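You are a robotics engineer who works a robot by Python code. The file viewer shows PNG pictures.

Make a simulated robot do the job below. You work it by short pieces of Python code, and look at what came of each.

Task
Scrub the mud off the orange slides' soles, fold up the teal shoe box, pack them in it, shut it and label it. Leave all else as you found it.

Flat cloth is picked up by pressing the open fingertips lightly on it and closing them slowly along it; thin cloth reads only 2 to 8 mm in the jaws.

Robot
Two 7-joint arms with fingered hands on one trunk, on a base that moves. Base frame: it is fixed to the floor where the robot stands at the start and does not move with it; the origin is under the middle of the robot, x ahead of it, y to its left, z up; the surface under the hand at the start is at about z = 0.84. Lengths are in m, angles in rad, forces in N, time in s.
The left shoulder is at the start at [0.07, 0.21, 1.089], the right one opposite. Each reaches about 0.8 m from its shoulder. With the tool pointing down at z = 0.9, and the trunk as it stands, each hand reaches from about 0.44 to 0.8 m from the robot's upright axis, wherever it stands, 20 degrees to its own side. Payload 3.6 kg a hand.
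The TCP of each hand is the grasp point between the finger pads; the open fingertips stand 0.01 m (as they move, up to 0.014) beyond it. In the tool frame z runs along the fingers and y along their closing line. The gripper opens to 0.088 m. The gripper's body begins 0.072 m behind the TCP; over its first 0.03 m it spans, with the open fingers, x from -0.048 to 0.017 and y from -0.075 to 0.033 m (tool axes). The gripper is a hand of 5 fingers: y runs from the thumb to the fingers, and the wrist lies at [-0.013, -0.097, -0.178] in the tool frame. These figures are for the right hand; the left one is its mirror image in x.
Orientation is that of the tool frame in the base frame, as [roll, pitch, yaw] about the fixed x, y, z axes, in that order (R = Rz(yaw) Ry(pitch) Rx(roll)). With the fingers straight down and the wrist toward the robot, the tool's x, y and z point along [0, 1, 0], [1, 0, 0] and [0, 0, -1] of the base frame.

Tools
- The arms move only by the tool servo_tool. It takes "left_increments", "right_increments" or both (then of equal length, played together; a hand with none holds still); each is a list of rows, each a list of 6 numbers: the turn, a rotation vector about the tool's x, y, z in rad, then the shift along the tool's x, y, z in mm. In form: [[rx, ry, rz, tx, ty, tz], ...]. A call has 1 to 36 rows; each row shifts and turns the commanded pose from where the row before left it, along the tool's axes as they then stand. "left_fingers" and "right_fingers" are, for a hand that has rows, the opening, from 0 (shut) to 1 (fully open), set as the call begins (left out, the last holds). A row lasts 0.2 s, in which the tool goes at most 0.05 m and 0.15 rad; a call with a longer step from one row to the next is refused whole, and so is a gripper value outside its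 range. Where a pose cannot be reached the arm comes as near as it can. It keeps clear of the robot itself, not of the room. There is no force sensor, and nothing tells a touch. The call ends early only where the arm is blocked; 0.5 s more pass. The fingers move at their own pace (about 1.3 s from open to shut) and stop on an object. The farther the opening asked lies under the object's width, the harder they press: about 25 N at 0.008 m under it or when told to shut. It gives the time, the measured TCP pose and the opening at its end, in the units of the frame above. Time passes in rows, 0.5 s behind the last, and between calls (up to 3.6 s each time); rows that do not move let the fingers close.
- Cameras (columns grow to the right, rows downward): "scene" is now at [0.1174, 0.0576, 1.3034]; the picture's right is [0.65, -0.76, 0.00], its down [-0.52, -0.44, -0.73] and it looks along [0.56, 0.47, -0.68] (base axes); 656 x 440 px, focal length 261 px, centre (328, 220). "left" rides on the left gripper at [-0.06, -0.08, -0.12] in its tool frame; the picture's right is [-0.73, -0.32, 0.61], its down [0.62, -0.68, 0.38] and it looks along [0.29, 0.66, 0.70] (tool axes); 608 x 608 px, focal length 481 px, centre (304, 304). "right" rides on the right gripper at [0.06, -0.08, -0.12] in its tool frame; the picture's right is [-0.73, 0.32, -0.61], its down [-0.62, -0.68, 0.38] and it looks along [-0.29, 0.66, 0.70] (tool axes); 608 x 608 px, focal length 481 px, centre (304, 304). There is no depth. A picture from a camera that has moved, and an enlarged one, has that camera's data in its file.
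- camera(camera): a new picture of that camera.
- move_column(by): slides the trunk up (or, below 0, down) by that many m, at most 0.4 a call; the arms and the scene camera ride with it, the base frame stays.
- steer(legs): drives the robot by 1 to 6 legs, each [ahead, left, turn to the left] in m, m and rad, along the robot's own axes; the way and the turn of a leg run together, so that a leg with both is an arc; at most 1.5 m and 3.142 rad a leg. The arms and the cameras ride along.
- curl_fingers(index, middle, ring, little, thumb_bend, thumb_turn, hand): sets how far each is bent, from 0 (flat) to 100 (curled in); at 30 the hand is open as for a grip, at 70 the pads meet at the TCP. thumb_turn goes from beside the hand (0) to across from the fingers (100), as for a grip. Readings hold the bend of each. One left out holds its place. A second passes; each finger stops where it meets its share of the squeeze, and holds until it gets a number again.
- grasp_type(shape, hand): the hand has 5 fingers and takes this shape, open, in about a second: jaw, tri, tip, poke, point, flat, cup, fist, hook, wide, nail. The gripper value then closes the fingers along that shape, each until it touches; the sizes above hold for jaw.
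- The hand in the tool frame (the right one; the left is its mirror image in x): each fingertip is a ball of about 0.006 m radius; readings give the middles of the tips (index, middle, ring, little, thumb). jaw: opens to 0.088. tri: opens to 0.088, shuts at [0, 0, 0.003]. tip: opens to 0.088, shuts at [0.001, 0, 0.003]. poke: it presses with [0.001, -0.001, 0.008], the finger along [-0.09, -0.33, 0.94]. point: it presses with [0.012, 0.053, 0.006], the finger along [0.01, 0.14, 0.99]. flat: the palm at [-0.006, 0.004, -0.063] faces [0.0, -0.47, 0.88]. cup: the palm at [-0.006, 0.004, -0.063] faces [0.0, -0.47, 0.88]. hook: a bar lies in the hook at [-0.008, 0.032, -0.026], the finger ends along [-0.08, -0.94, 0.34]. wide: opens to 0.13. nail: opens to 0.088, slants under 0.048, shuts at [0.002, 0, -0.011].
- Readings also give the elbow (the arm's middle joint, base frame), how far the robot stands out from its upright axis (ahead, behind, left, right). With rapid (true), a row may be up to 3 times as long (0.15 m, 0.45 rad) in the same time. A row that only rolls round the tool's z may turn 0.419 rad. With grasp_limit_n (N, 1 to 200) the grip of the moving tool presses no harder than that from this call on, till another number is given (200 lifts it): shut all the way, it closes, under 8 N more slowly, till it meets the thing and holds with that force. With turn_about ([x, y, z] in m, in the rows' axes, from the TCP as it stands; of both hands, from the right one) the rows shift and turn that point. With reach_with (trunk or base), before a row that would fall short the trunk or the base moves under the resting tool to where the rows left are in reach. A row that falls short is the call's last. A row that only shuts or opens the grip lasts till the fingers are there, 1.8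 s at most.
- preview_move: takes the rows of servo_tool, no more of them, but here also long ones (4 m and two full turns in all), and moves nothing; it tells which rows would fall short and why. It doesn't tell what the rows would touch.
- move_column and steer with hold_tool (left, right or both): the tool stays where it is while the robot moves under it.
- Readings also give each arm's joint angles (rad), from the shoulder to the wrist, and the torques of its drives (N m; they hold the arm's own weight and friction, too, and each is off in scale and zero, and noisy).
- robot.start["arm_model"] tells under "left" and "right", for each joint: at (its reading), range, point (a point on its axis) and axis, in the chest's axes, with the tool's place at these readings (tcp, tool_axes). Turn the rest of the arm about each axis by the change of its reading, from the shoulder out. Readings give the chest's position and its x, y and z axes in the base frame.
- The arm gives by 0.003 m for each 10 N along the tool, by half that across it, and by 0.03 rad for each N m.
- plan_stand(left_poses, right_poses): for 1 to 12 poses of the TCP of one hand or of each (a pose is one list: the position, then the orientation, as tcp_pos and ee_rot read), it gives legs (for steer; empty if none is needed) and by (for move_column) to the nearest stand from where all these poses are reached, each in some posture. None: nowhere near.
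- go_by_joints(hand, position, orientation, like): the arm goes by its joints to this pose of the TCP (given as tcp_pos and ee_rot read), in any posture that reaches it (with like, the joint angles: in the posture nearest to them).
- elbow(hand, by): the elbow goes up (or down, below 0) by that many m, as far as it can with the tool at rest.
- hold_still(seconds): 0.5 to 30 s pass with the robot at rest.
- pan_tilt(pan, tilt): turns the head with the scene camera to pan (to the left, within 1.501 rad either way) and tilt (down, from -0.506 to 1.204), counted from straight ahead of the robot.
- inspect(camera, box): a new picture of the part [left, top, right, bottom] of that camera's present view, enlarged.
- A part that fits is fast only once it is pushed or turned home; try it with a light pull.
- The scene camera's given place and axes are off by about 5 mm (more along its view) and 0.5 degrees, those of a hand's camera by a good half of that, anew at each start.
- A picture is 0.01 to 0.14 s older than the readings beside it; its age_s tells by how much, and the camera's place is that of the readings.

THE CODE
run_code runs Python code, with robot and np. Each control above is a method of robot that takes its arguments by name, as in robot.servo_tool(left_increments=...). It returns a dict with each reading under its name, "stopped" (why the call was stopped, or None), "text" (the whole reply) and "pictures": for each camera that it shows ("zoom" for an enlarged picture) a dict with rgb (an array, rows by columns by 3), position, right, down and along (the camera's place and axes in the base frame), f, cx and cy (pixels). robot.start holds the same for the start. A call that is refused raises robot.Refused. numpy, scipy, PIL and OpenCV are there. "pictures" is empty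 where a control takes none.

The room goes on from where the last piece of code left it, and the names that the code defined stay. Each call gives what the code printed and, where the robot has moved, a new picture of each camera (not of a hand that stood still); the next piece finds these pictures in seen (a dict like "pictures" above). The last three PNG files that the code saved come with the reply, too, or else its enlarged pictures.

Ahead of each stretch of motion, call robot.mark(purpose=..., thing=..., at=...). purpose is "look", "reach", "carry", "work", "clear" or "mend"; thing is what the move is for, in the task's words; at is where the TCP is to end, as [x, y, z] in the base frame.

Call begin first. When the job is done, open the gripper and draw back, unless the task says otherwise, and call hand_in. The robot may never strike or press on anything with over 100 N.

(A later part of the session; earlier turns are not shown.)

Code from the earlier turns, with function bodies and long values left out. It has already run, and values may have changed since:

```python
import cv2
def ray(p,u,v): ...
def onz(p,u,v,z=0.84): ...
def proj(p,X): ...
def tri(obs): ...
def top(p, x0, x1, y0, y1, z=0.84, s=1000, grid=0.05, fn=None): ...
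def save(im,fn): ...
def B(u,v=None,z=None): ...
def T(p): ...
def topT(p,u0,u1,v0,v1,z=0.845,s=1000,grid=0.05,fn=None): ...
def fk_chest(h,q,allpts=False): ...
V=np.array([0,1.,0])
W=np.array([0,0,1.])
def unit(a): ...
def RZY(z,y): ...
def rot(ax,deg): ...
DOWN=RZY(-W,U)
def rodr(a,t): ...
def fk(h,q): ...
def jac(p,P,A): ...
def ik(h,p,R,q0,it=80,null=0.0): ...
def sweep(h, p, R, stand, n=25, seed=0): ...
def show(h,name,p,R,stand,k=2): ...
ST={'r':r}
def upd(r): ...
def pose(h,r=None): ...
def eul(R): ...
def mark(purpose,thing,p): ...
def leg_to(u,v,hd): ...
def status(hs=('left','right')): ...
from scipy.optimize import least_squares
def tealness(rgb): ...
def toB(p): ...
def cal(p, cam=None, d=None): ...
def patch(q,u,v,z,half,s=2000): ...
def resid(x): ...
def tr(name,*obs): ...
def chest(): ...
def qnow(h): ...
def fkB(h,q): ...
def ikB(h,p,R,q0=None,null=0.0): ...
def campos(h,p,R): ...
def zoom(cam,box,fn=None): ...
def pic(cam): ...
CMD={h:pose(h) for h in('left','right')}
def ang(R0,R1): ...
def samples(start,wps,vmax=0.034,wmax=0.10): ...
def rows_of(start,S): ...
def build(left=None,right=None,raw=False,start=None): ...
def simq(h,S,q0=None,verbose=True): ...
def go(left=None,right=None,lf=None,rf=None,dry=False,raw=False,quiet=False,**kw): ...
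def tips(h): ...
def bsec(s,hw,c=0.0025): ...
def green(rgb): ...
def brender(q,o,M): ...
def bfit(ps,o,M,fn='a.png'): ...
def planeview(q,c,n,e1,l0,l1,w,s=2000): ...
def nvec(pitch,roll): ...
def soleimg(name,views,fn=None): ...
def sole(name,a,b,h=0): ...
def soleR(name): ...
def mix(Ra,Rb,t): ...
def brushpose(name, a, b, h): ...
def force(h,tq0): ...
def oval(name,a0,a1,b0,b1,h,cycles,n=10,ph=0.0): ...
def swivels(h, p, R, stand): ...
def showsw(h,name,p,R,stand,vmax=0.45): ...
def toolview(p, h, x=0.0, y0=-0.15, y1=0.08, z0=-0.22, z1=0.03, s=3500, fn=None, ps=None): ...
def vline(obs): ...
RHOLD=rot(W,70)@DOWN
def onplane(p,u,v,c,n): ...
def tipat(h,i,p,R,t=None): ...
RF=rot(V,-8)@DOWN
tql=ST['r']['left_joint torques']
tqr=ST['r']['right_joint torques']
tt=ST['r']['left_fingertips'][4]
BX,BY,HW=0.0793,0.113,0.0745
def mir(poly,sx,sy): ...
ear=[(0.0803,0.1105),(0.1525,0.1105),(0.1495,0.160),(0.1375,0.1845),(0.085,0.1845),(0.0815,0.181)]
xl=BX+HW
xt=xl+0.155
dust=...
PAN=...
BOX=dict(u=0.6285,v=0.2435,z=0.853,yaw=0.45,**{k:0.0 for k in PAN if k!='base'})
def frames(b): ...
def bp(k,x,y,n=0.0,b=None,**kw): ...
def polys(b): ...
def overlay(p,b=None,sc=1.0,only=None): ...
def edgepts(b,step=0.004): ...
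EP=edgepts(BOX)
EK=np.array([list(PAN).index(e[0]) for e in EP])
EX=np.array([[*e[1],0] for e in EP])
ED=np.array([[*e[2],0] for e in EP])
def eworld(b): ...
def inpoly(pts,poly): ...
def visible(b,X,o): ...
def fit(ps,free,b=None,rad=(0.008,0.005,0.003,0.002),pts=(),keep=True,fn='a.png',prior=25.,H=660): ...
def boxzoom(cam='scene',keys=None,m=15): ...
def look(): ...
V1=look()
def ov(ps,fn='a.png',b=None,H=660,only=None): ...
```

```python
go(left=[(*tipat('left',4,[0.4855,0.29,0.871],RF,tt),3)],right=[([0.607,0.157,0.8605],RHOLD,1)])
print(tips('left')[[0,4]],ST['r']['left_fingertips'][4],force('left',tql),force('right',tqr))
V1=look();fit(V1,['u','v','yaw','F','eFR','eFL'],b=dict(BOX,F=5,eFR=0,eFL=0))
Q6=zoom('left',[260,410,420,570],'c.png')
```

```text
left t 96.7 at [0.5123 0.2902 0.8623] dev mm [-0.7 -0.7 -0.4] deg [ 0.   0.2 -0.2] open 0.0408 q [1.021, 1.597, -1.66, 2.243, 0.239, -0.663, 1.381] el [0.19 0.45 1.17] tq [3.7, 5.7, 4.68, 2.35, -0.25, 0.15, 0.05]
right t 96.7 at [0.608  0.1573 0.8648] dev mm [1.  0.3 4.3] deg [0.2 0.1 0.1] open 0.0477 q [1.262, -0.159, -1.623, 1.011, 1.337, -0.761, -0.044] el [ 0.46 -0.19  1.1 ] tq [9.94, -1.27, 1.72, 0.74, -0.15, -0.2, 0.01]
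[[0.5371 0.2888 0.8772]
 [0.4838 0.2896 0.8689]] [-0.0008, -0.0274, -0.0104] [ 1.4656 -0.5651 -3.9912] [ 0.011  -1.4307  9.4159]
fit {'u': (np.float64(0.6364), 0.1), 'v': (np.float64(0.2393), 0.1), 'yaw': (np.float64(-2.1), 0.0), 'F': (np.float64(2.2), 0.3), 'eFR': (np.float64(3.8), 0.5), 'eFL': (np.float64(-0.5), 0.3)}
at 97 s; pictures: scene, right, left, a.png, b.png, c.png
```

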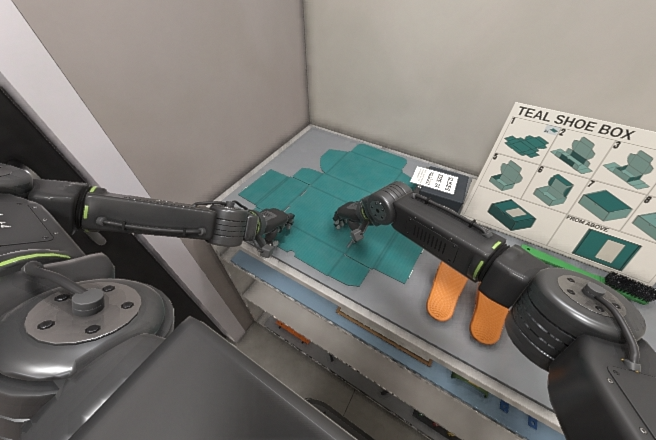

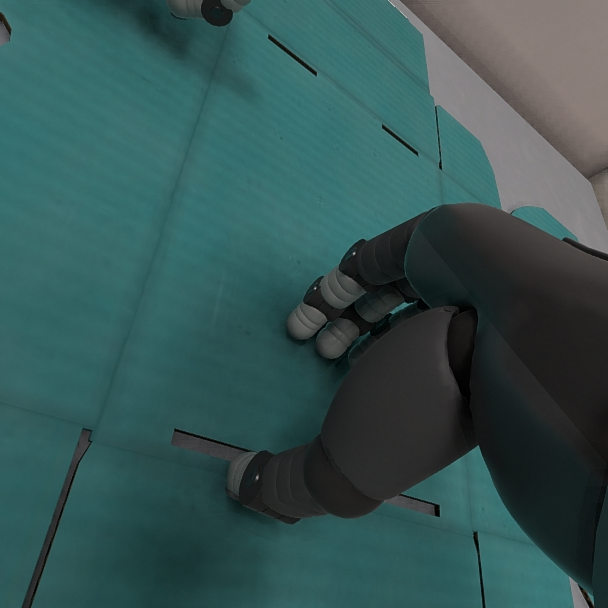

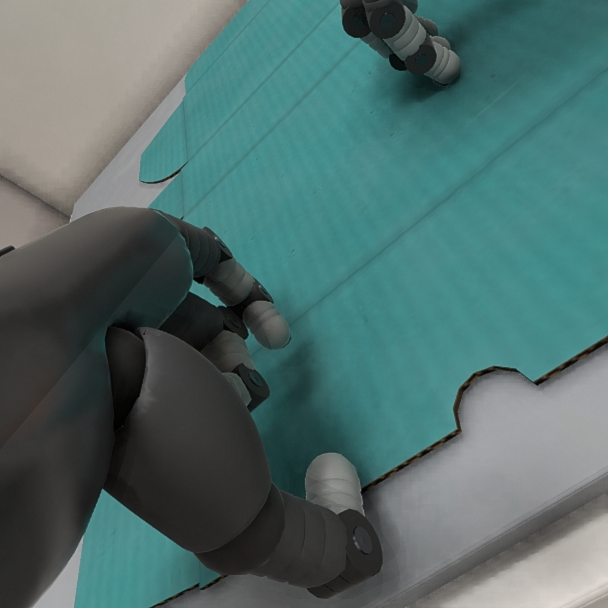

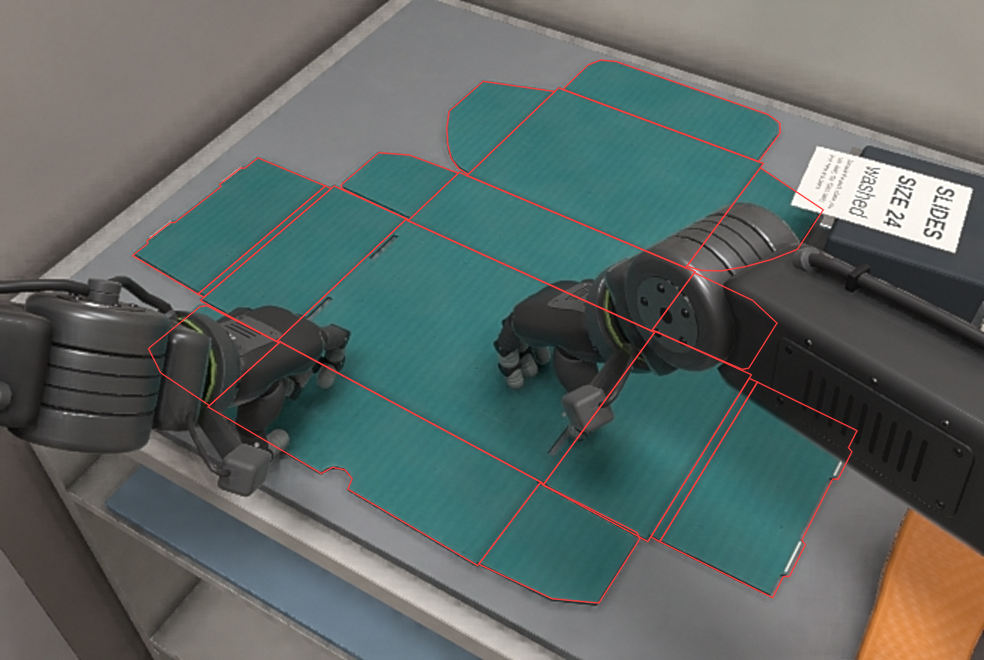

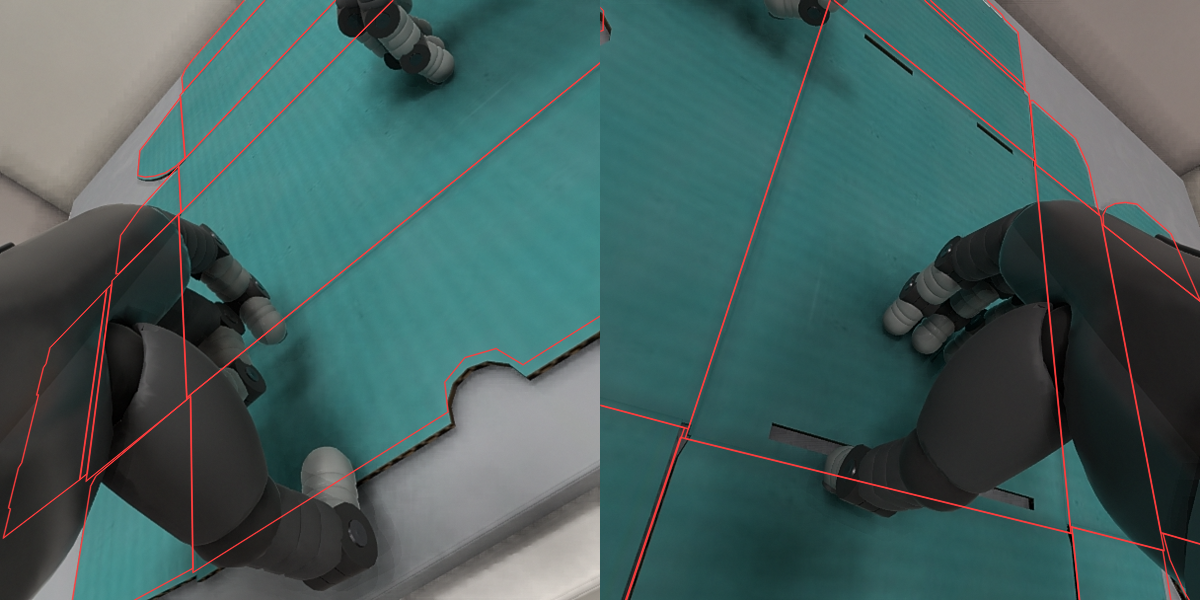

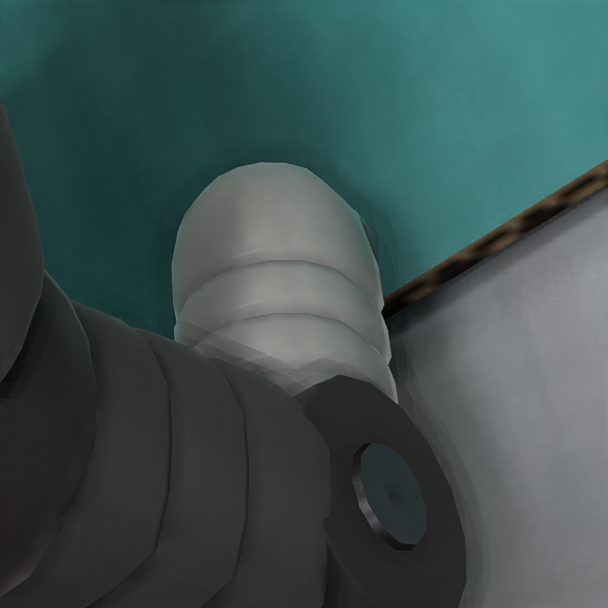

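```python
BOX.update(F=0,eFR=0,eFL=0,z=0.854)
st=(0.103,-0.061,1.188,0)
for ue in(0.381,0.40,0.42):
    for tl in(20,28):
        R_=rot(V,-tl)@DOWN;p_,_=tipat('left',4,[ue+0.011,0.29,0.842],R_,tt);print(ue,tl,p_,ikB('left',p_,R_))
print(onz(cal(V1[1]),560,525,0.8515),onz(cal(V1[1]),600,540,0.841),onz(cal(V1[1]),600,575,0.841))
top(cal(V1[1]),0.41,0.50,0.18,0.32,z=0.8415,s=6000,grid=0.01,fn='a.png');
```

```text
0.381 20 [0.4207 0.2909 0.8396] (array([ 0.9015,  1.7228, -2.0123,  2.3547, -0.7943, -0.7862,  2.1232]), np.float64(1.819409464246978e-05), array([[0.1709, 0.0805, 1.1897],
       [0.1711, 0.1485, 1.1897],
       [0.1606, 0.2395, 1.1984],
       [0.1485, 0.4558, 1.1926],
       [0.1915, 0.4228, 1.1113],
       [0.2687, 0.3035, 0.9734],
       [0.3149, 0.3035, 0.9435]]))
0.381 28 [0.4207 0.2909 0.8436] (array([ 0.8772,  1.687 , -2.0866,  2.32  , -1.044 , -0.9342,  2.2923]), np.float64(1.3240102214328686e-05), array([[0.1709, 0.0805, 1.1897],
       [0.1711, 0.1485, 1.1897],
       [0.1633, 0.24  , 1.1965],
       [0.1551, 0.4562, 1.1853],
       [0.1895, 0.4231, 1.1001],
       [0.2517, 0.3035, 0.955 ],
       [0.3016, 0.3035, 0.9318]]))
0.4 20 [0.4397 0.2909 0.8396] (array([ 0.904 ,  1.6886, -1.9566,  2.3278, -0.7169, -0.7672,  2.0851]), np.float64(3.526185529152741e-06), array([[0.1709, 0.0805, 1.1897],
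       [0.1711, 0.1485, 1.1897],
       [0.163 , 0.2399, 1.1964],
       [0.1582, 0.4563, 1.1868],
       [0.2051, 0.4232, 1.1078],
       [0.2878, 0.3035, 0.9734],
       [0.3339, 0.3035, 0.9435]]))
0.4 28 [0.4397 0.2909 0.8436] (array([ 0.8808,  1.6587, -2.0302,  2.2978, -0.9777, -0.9057,  2.2654]), np.float64(1.725599672449587e-06), array([[0.1709, 0.0805, 1.1897],
       [0.1711, 0.1485, 1.1897],
       [0.1653, 0.2402, 1.1949],
       [0.1633, 0.4564, 1.1803],
       [0.2021, 0.4232, 1.0971],
       [0.2707, 0.3035, 0.955 ],
       [0.3206, 0.3035, 0.9318]]))
0.42 20 [0.4597 0.2909 0.8396] (array([ 0.9094,  1.6518, -1.9037,  2.295 , -0.6382, -0.7468,  2.0437]), np.float64(0.00016000675853224022), array([[0.1709, 0.0805, 1.1897],
       [0.1711, 0.1485, 1.1897],
       [0.1656, 0.2403, 1.1943],
       [0.1685, 0.4565, 1.1805],
       [0.2193, 0.4233, 1.1041],
       [0.3077, 0.3035, 0.9735],
       [0.3539, 0.3036, 0.9435]]))
0.42 28 [0.4597 0.2909 0.8436] (array([ 0.8858,  1.6271, -1.9749,  2.2699, -0.9103, -0.876 ,  2.2364]), np.float64(7.53342690730159e-07), array([[0.1709, 0.0805, 1.1897],
       [0.1711, 0.1485, 1.1897],
       [0.1675, 0.2404, 1.193 ],
       [0.1724, 0.4562, 1.1748],
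       [0.2155, 0.4231, 1.0937],
       [0.2907, 0.3035, 0.955 ],
       [0.3406, 0.3035, 0.9318]]))
[0.4527 0.2495 0.8515] [0.4495 0.2458 0.841 ] [0.4441 0.25   0.841 ]
at 97 s; pictures: a.png
```

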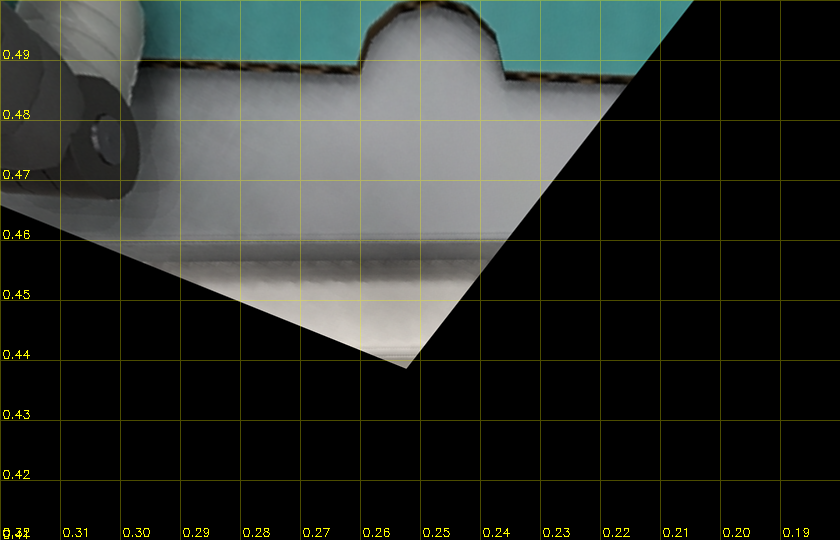

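```python
RF=rot(V,-28)@DOWN
tt=[-0.001,-0.0265,-0.0115]
LW=[(*tipat('left',4,[0.41,0.29,0.866],rot(V,-22)@DOWN,tt),4),(*tipat('left',4,[0.383,0.29,0.840],RF,tt),2)]
RHOLD=rot(W,72)@DOWN
RW=[(None,None,1),([0.507,0.163,0.8615],RHOLD,9)]
go(left=LW,right=RW,dry=True)
mark('work','teal shoe box',[0.507,0.163,0.8615])
go(left=LW,right=RW)
print(tips('left')[[0,4]],tips('right'))
V1=look();fit(V1,['u','v','yaw'],b=dict(BOX,u=0.54,v=0.245,yaw=0),rad=(0.02,0.012,0.006,0.003));
```

```text
left 10 rows, max 22.5 0.074
 sim left err 0.0001 margin 0.12 q [ 0.89  1.7  -2.13  2.32 -1.08 -0.95  2.31] elbow v 0.45..0.46 zmin 1.18
right 10 rows, max 15.9 0.006
 sim right err 0.0002 margin 0.23 q [ 1.26 -0.08 -1.72  1.43  1.03 -0.8   0.42] elbow v -0.22..-0.19 zmin 1.09
every row is in reach
left t 99.2 at [0.4096 0.2907 0.8423] dev mm [-2.2 -0.3  0. ] deg [ 0.   0.  -0.1] open 0.0413 q [0.88, 1.705, -2.135, 2.335, -1.094, -0.958, 2.307] el [0.15 0.45 1.19] tq [0.36, 6.17, 1.94, 3.74, -0.31, -0.62, 0.02]
right t 99.2 at [0.5091 0.1628 0.8648] dev mm [ 2.1 -0.2  3.3] deg [-0.  -0.2 -0.3] open 0.0514 q [1.164, -0.072, -1.599, 1.443, 0.953, -0.906, 0.353] el [ 0.45 -0.22  1.07] tq [8.48, -4.03, 2.46, 2.74, 0.47, -0.19, 0.11]
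[[0.4278 0.2894 0.8649]
 [0.3806 0.29   0.8386]] [[0.5146 0.1952 0.862 ]
 [0.5288 0.1898 0.862 ]
 [0.5403 0.1868 0.8648]
 [0.5539 0.1837 0.8752]
 [0.4996 0.1325 0.863 ]]
fit {'u': (np.float64(0.5214), 0.1), 'v': (np.float64(0.247), 0.1), 'yaw': (np.float64(-4.1), 0.0)}
at 99 s; pictures: scene, right, left, a.png, b.png
```

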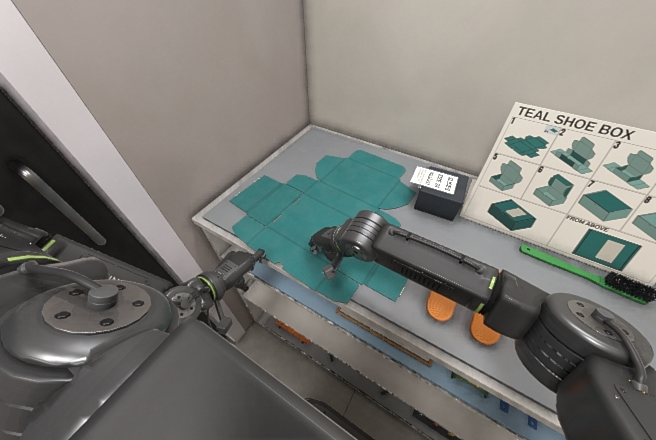

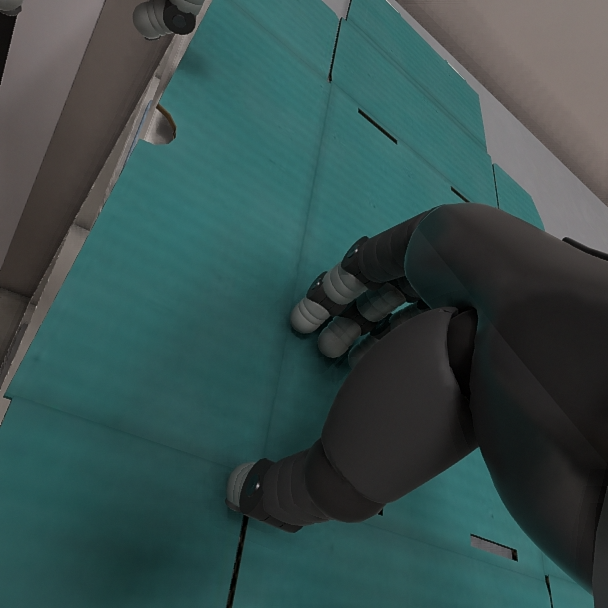

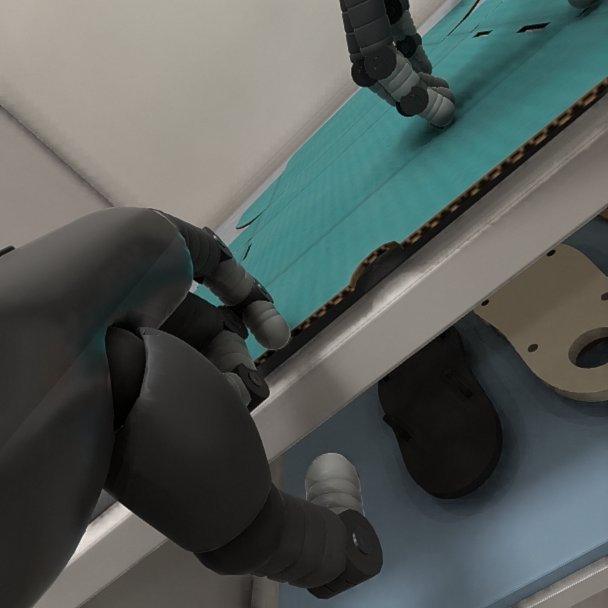

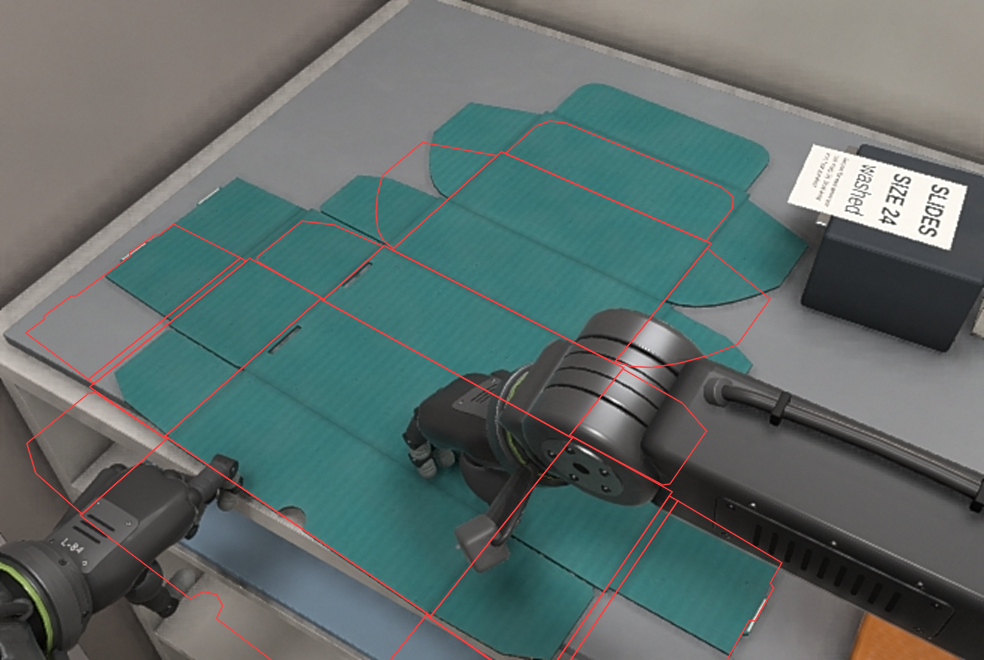

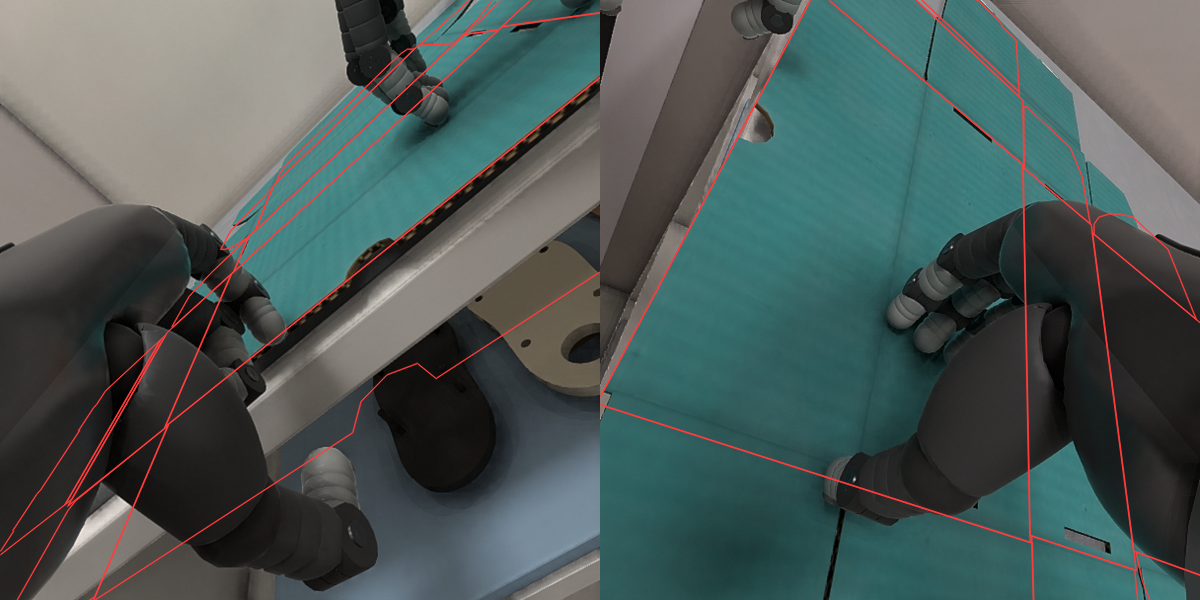

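```python
fit(V1,['u','v','yaw'],b=dict(BOX,u=0.596,v=0.247,yaw=-4),rad=(0.012,0.006,0.003));
Q9=zoom('left',[380,60,480,160],'c.png')
```

```text
fit {'u': (np.float64(0.5956), 0.1), 'v': (np.float64(0.2414), 0.1), 'yaw': (np.float64(-4.0), 0.0)}
at 99 s; pictures: a.png, b.png, c.png
```

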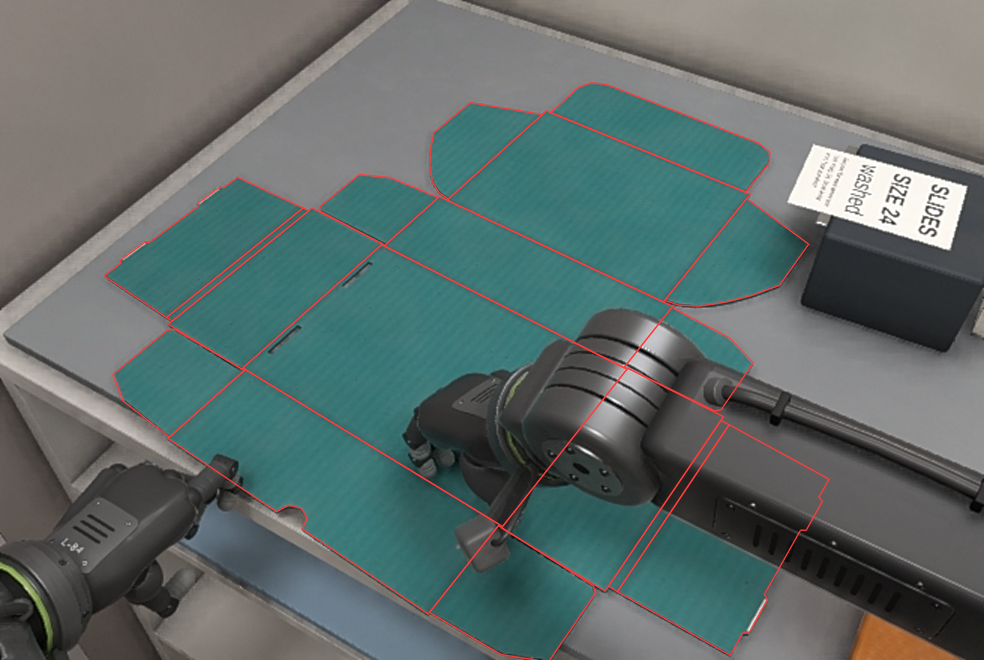

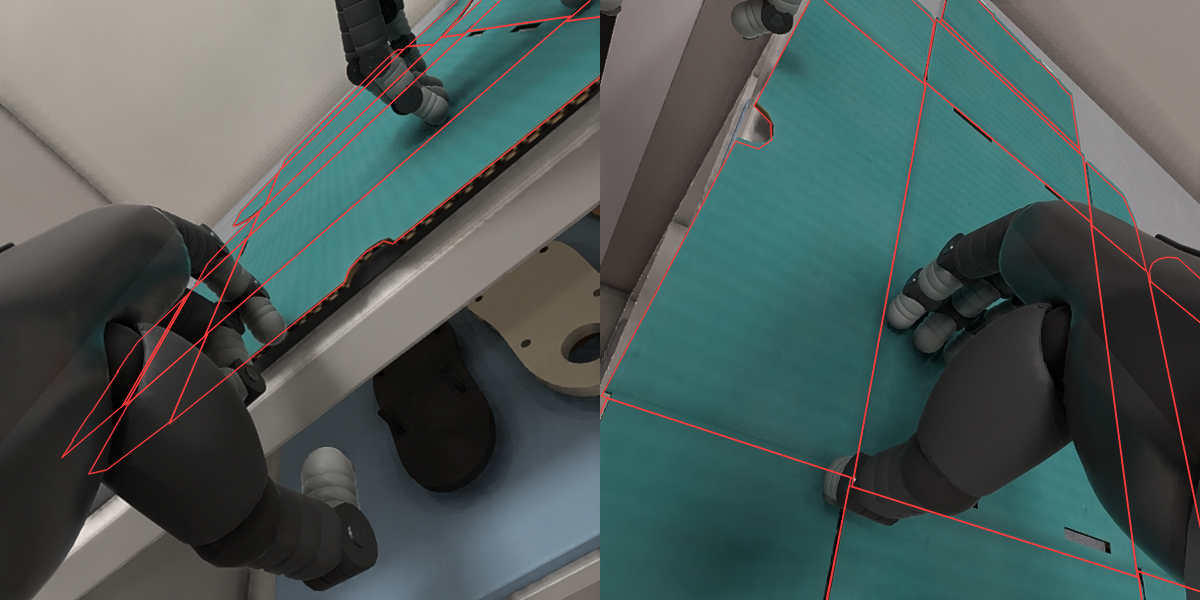

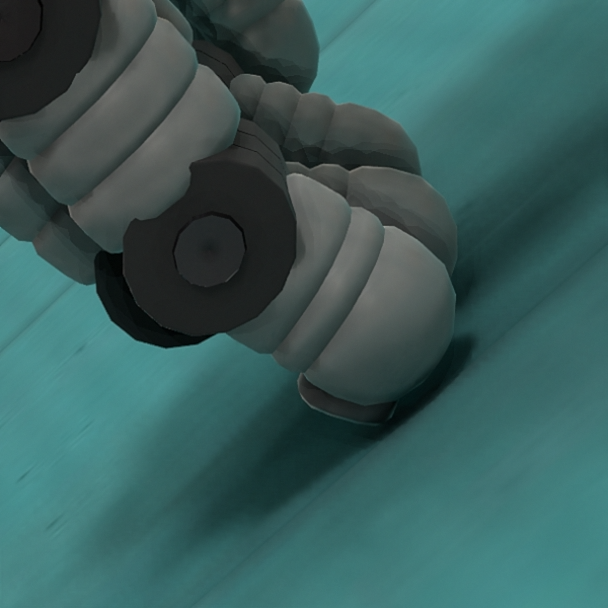

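```python
mark('mend','teal shoe box',[0.53,0.19,0.861])
RH0=rot(W,72)@DOWN
go(right=[([0.52,0.165,0.878],RH0,2),([0.585,0.178,0.876],RH0,3),([0.592,0.18,0.860],RH0,2)],rf=1.0)
print(tips('right'),force('right',tqr))
Q9=zoom('left',[380,0,560,160],'c.png')
```

```text
right t 101.2 at [0.5931 0.1803 0.8646] dev mm [1.1 0.3 4.6] deg [ 0.3 -0.1 -0.1] open 0.0849 q [1.175, -0.227, -1.496, 0.96, 1.218, -0.829, -0.094] el [ 0.44 -0.18  1.08] tq [10.52, -2.4, 2.28, 1.1, -0.3, 0.05, -0.01]
[[0.6039 0.228  0.8629]
 [0.6166 0.2233 0.8621]
 [0.6311 0.2206 0.8657]
 [0.6423 0.2142 0.8811]
 [0.5773 0.1319 0.8635]] [-0.2185 -2.9701  8.6041]
at 101 s; pictures: scene, right, c.png
```

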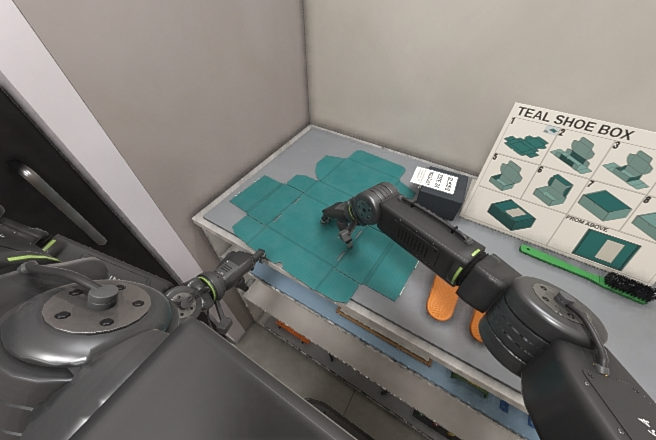

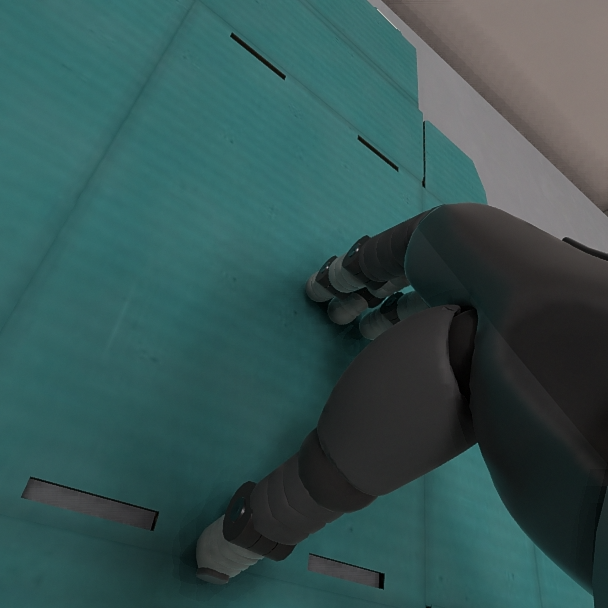

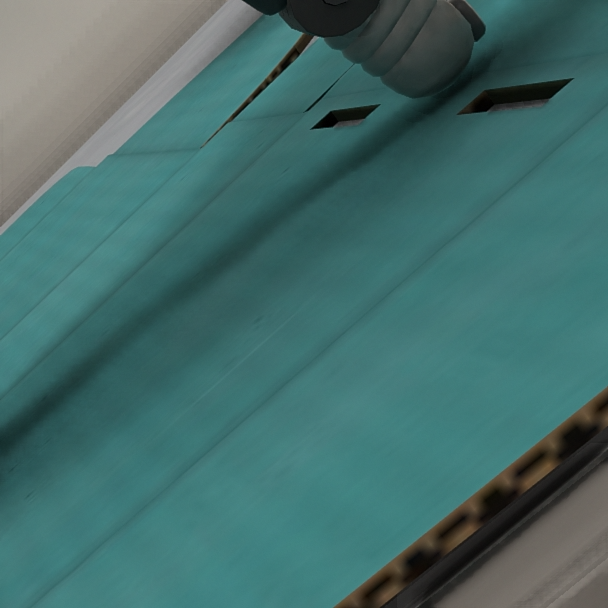

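```python
def tiltx(R,deg): return R@rot([1,0,0],deg)
RH1=tiltx(rot(W,76)@DOWN,-3.0);print(RH1[:,1])
mark('work','teal shoe box',[0.53,0.187,0.861])
go(right=[([0.592,0.18,0.8595],tiltx(RH0,-3.0),1),([0.53,0.187,0.8595],RH1,6)])
print(tips('right'),force('right',tqr))
V1=look();fit(V1[:1],['u','v','yaw'],b=dict(BOX,u=0.54,v=0.247,yaw=-2),rad=(0.015,0.012,0.006,0.003));ov(V1)
```

```text
[0.2416 0.969  0.0523]
right t 103.2 at [0.5312 0.1863 0.8624] dev mm [ 1.2 -0.7  2.9] deg [-0.5  0.2  0.2] open 0.0806 q [1.154, -0.141, -1.566, 1.26, 1.089, -0.822, 0.11] el [ 0.44 -0.2   1.07] tq [8.71, -4.42, 1.94, 2.19, 0.37, 0.18, 0.2]
[[0.5383 0.2347 0.8625]
 [0.5538 0.2332 0.8617]
 [0.566  0.2293 0.8653]
 [0.5775 0.2232 0.8805]
 [0.5187 0.1364 0.8593]] [ 3.3348 -5.5372 10.0491]
fit {'u': (np.float64(0.5183), 0.1), 'v': (np.float64(0.2444), 0.2), 'yaw': (np.float64(-4.3), 0.1)}
at 103 s; pictures: scene, right, a.png, b.png
```

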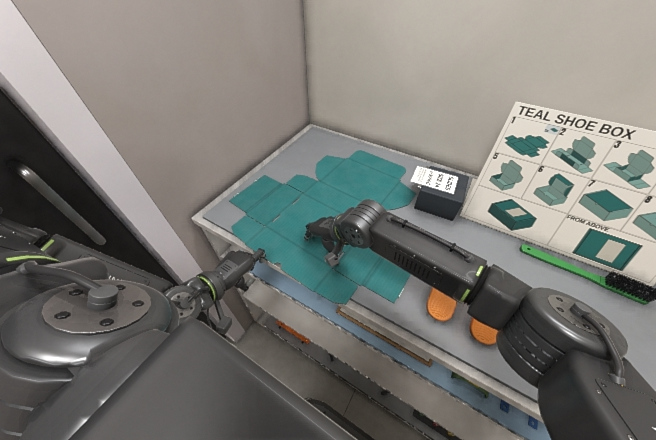

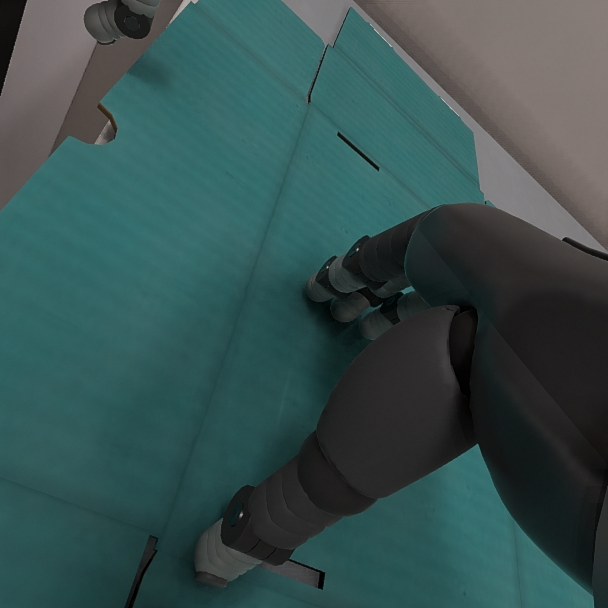

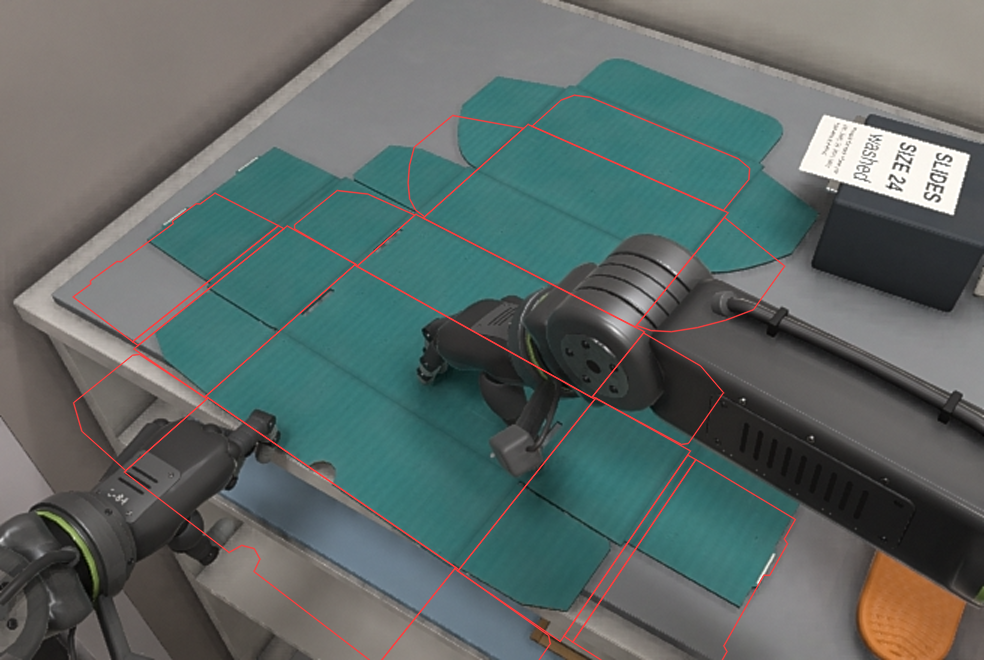

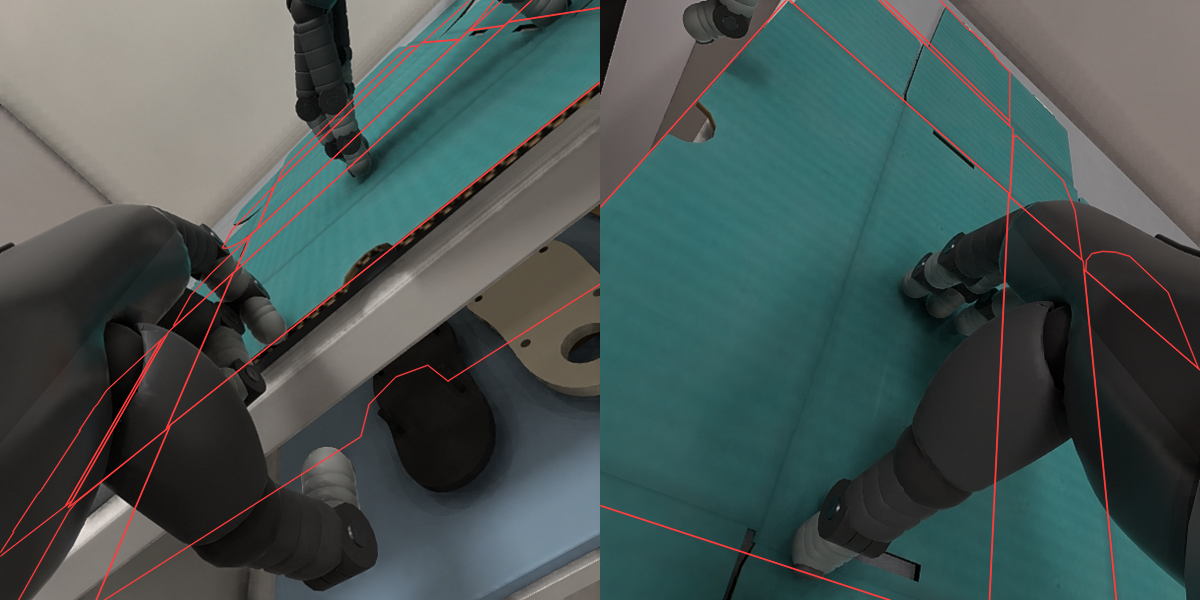

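```python
fit(V1,['u','v','yaw'],b=dict(BOX,u=0.593,v=0.241,yaw=-4),rad=(0.008,0.005,0.003),fn=None)
ti=[-0.0013,0.0266,-0.0114]
RK=rot(W,8)@rot(V,6)@DOWN
ph=bp('eBL',0.151,0.14);print(ph,RK[:,2])
pk=ph+[0.011,0,0];pk[2]=0.8595
LW=[(*tipat('left',4,[0.385,0.29,0.875],RF,tt),2),([0.52,0.32,0.93],mix(RF,RK,0.5),5),(*tipat('left',0,pk+[0,0,0.025],RK,ti),8),(*tipat('left',0,pk+[0,0,0.006],RK,ti),2)]
go(left=LW,dry=True);
```

```text
fit {'u': (np.float64(0.5929), 0.1), 'v': (np.float64(0.2412), 0.1), 'yaw': (np.float64(-4.5), 0.0)}
[0.7545 0.3688 0.854 ] [-0.1035 -0.0145 -0.9945]
left 17 rows, max 37.5 0.079
 sim left err 0.0002 margin 0.04 q [ 1.04  0.85 -1.06  0.98  1.1  -0.93  0.26] elbow v 0.36..0.46 zmin 1.09
every row is in reach
at 103 s; pictures: scene
```

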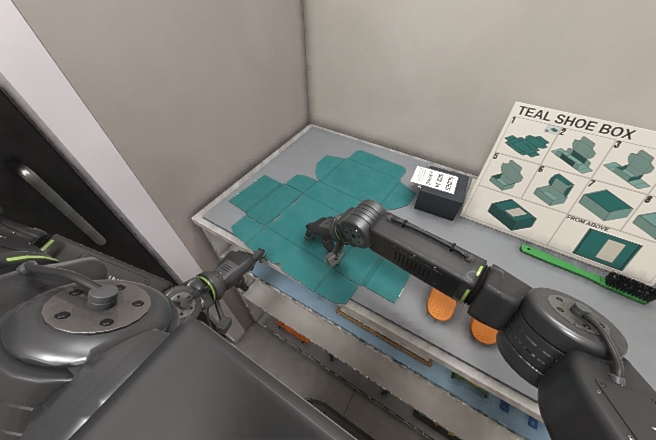

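```python
mark('mend','teal shoe box',tipat('left',0,pk,RK,ti)[0])
go(left=LW)
tql=ST['r']['left_joint torques']
print(tips('left')[[0,4]])
Q8=zoom('left',[190,240,370,420],'a.png')
V1=look();fit(V1,['u','v','yaw'],rad=(0.005,0.003),fn=None);print(bp('eBL',0.151,0.14))
```

```text
left t 107.4 at [0.7355 0.3667 0.8577] dev mm [-2.4  0.5  0.8] deg [-0.1  0.  -0.1] open 0.0413 q [1.031, 0.874, -1.086, 1.028, 1.107, -0.92, 0.29] el [0.37 0.37 1.09] tq [9.24, 4.74, 4.88, 2.26, -0.06, 0.62, 0.06]
[[0.7631 0.3692 0.8662]
 [0.7097 0.3623 0.8709]]
fit {'u': (np.float64(0.5924), 0.1), 'v': (np.float64(0.2418), 0.1), 'yaw': (np.float64(-4.7), 0.0)}
[0.7543 0.3691 0.854 ]
at 110 s; pictures: scene, right, left, a.png
```

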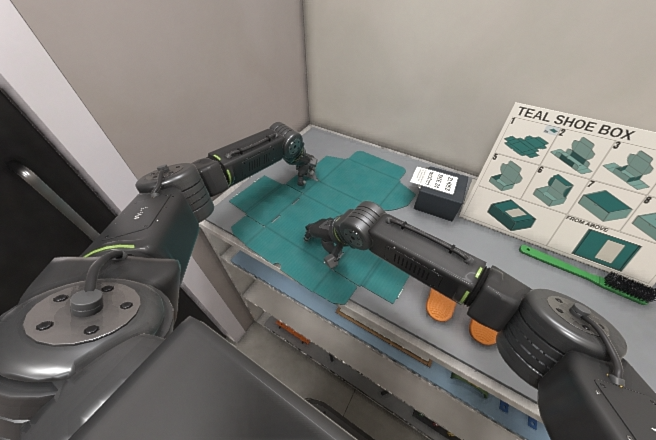

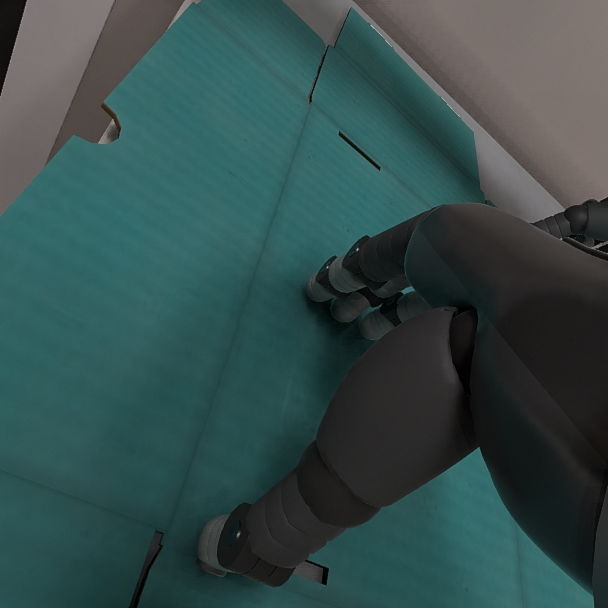

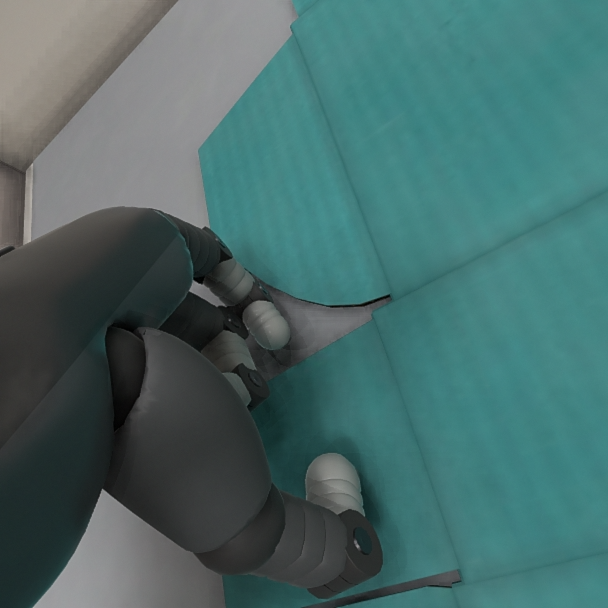

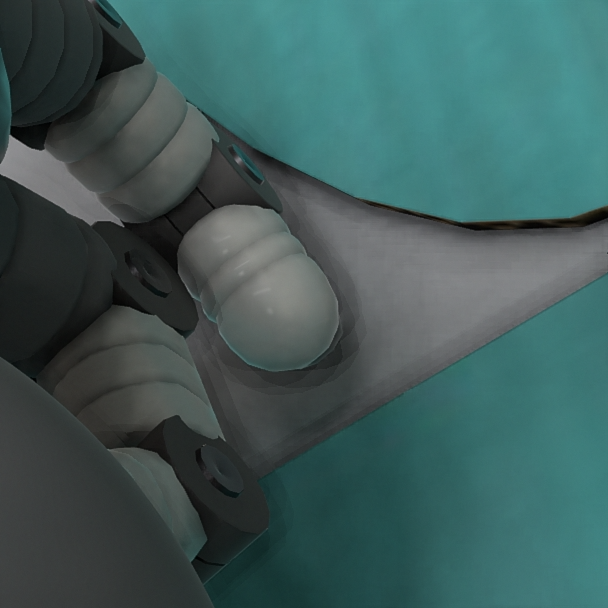

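```python
go(left=[(*tipat('left',0,[0.7655,0.369,0.8565],RK,ti),2),(*tipat('left',0,[0.752,0.369,0.8565],RK,ti),3)])
print(tips('left')[[0,4]],force('left',tql),ST['r']['left_fingertips'][0])
Q8=zoom('left',[190,240,370,420],'c.png')
V1=look();fit(V1,['u','v','yaw','eBL'],rad=(0.005,0.003),fn=None);print(bp('eBL',0.151,0.14))
```

```text
left t 113.2 at [0.7232 0.3665 0.8504] dev mm [-1.3  0.1  2.5] deg [-0.1 -0.4 -0.1] open 0.043 q [0.991, 0.918, -1.08, 1.098, 1.093, -0.899, 0.33] el [0.35 0.37 1.09] tq [5.11, 5.77, 2.49, 1.62, 0.14, -1.17, 0.0]
[[0.7526 0.3708 0.8587]
 [0.6973 0.3621 0.8634]] [8.7912 0.2211 2.1979] [0.0002, 0.0288, -0.0112]
fit {'u': (np.float64(0.5895), 0.1), 'v': (np.float64(0.2441), 0.1), 'yaw': (np.float64(-3.1), 0.0), 'eBL': (np.float64(-0.4), 0.2)}
[0.7478 0.3758 0.8538]
at 115 s; pictures: scene, left, c.png
```

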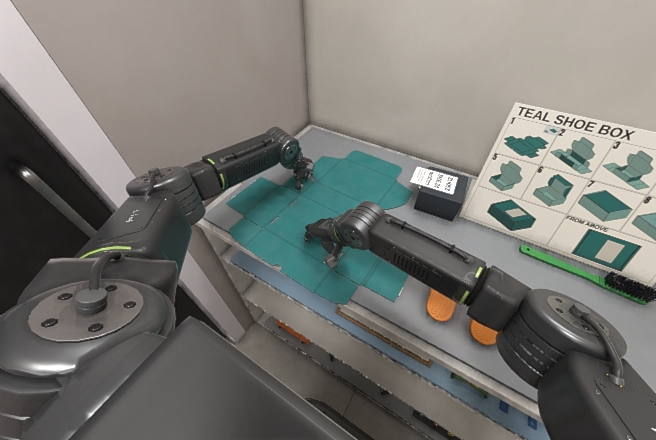

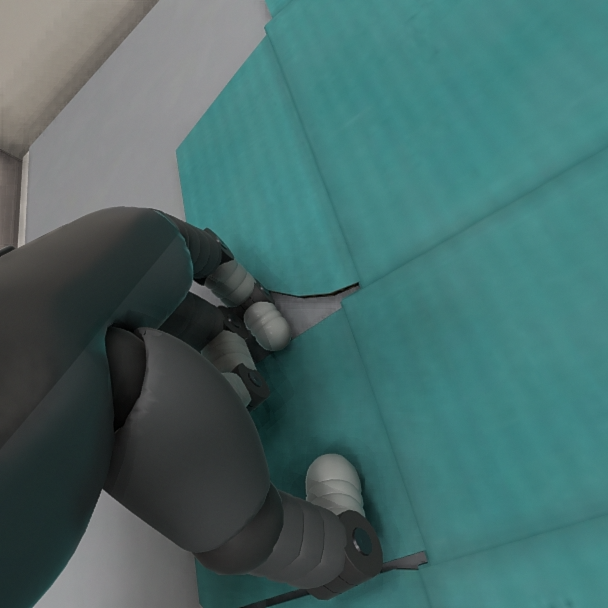

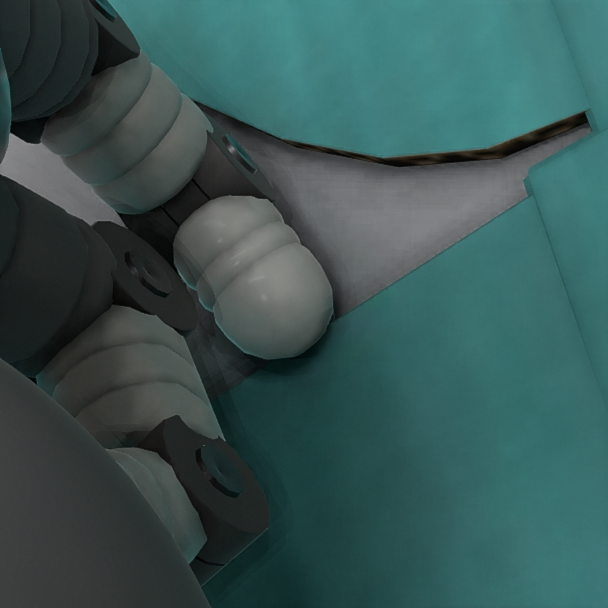

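```python
pr,Rr=CMD['right']
LW=[(None,None,1),(*tipat('left',0,[0.698,0.379,0.8575],RK,ti),6)]
RW=[(pr+[0,0,0.012],RH1,1),([0.545,0.175,0.877],rot(W,76)@DOWN,3)]
go(left=LW,right=RW)
V1=look();fit(V1,['u','v','yaw'],b=dict(BOX,u=0.552,v=0.245,yaw=4),rad=(0.015,0.012,0.006,0.003));
```

```text
left t 119.4 at [0.6701 0.3774 0.8503] dev mm [-0.4  1.   1.4] deg [-0.2 -0.4 -0.1] open 0.0406 q [0.899, 1.121, -1.107, 1.379, 1.086, -0.864, 0.468] el [0.3  0.41 1.11] tq [5.66, 7.18, 3.89, 1.22, 0.02, -0.41, -0.04]
right t 119.4 at [0.5463 0.1758 0.8768] dev mm [ 1.3  0.8 -0.2] deg [-0.   0.1  0.2] open 0.0863 q [1.19, -0.136, -1.541, 1.239, 1.152, -0.878, 0.059] el [ 0.45 -0.2   1.08] tq [12.77, -3.48, 4.51, 2.4, 0.0, 0.45, 0.11]
fit {'u': (np.float64(0.558), 0.1), 'v': (np.float64(0.2314), 0.1), 'yaw': (np.float64(6.8), 0.0)}
at 119 s; pictures: scene, right, left, a.png, b.png
```

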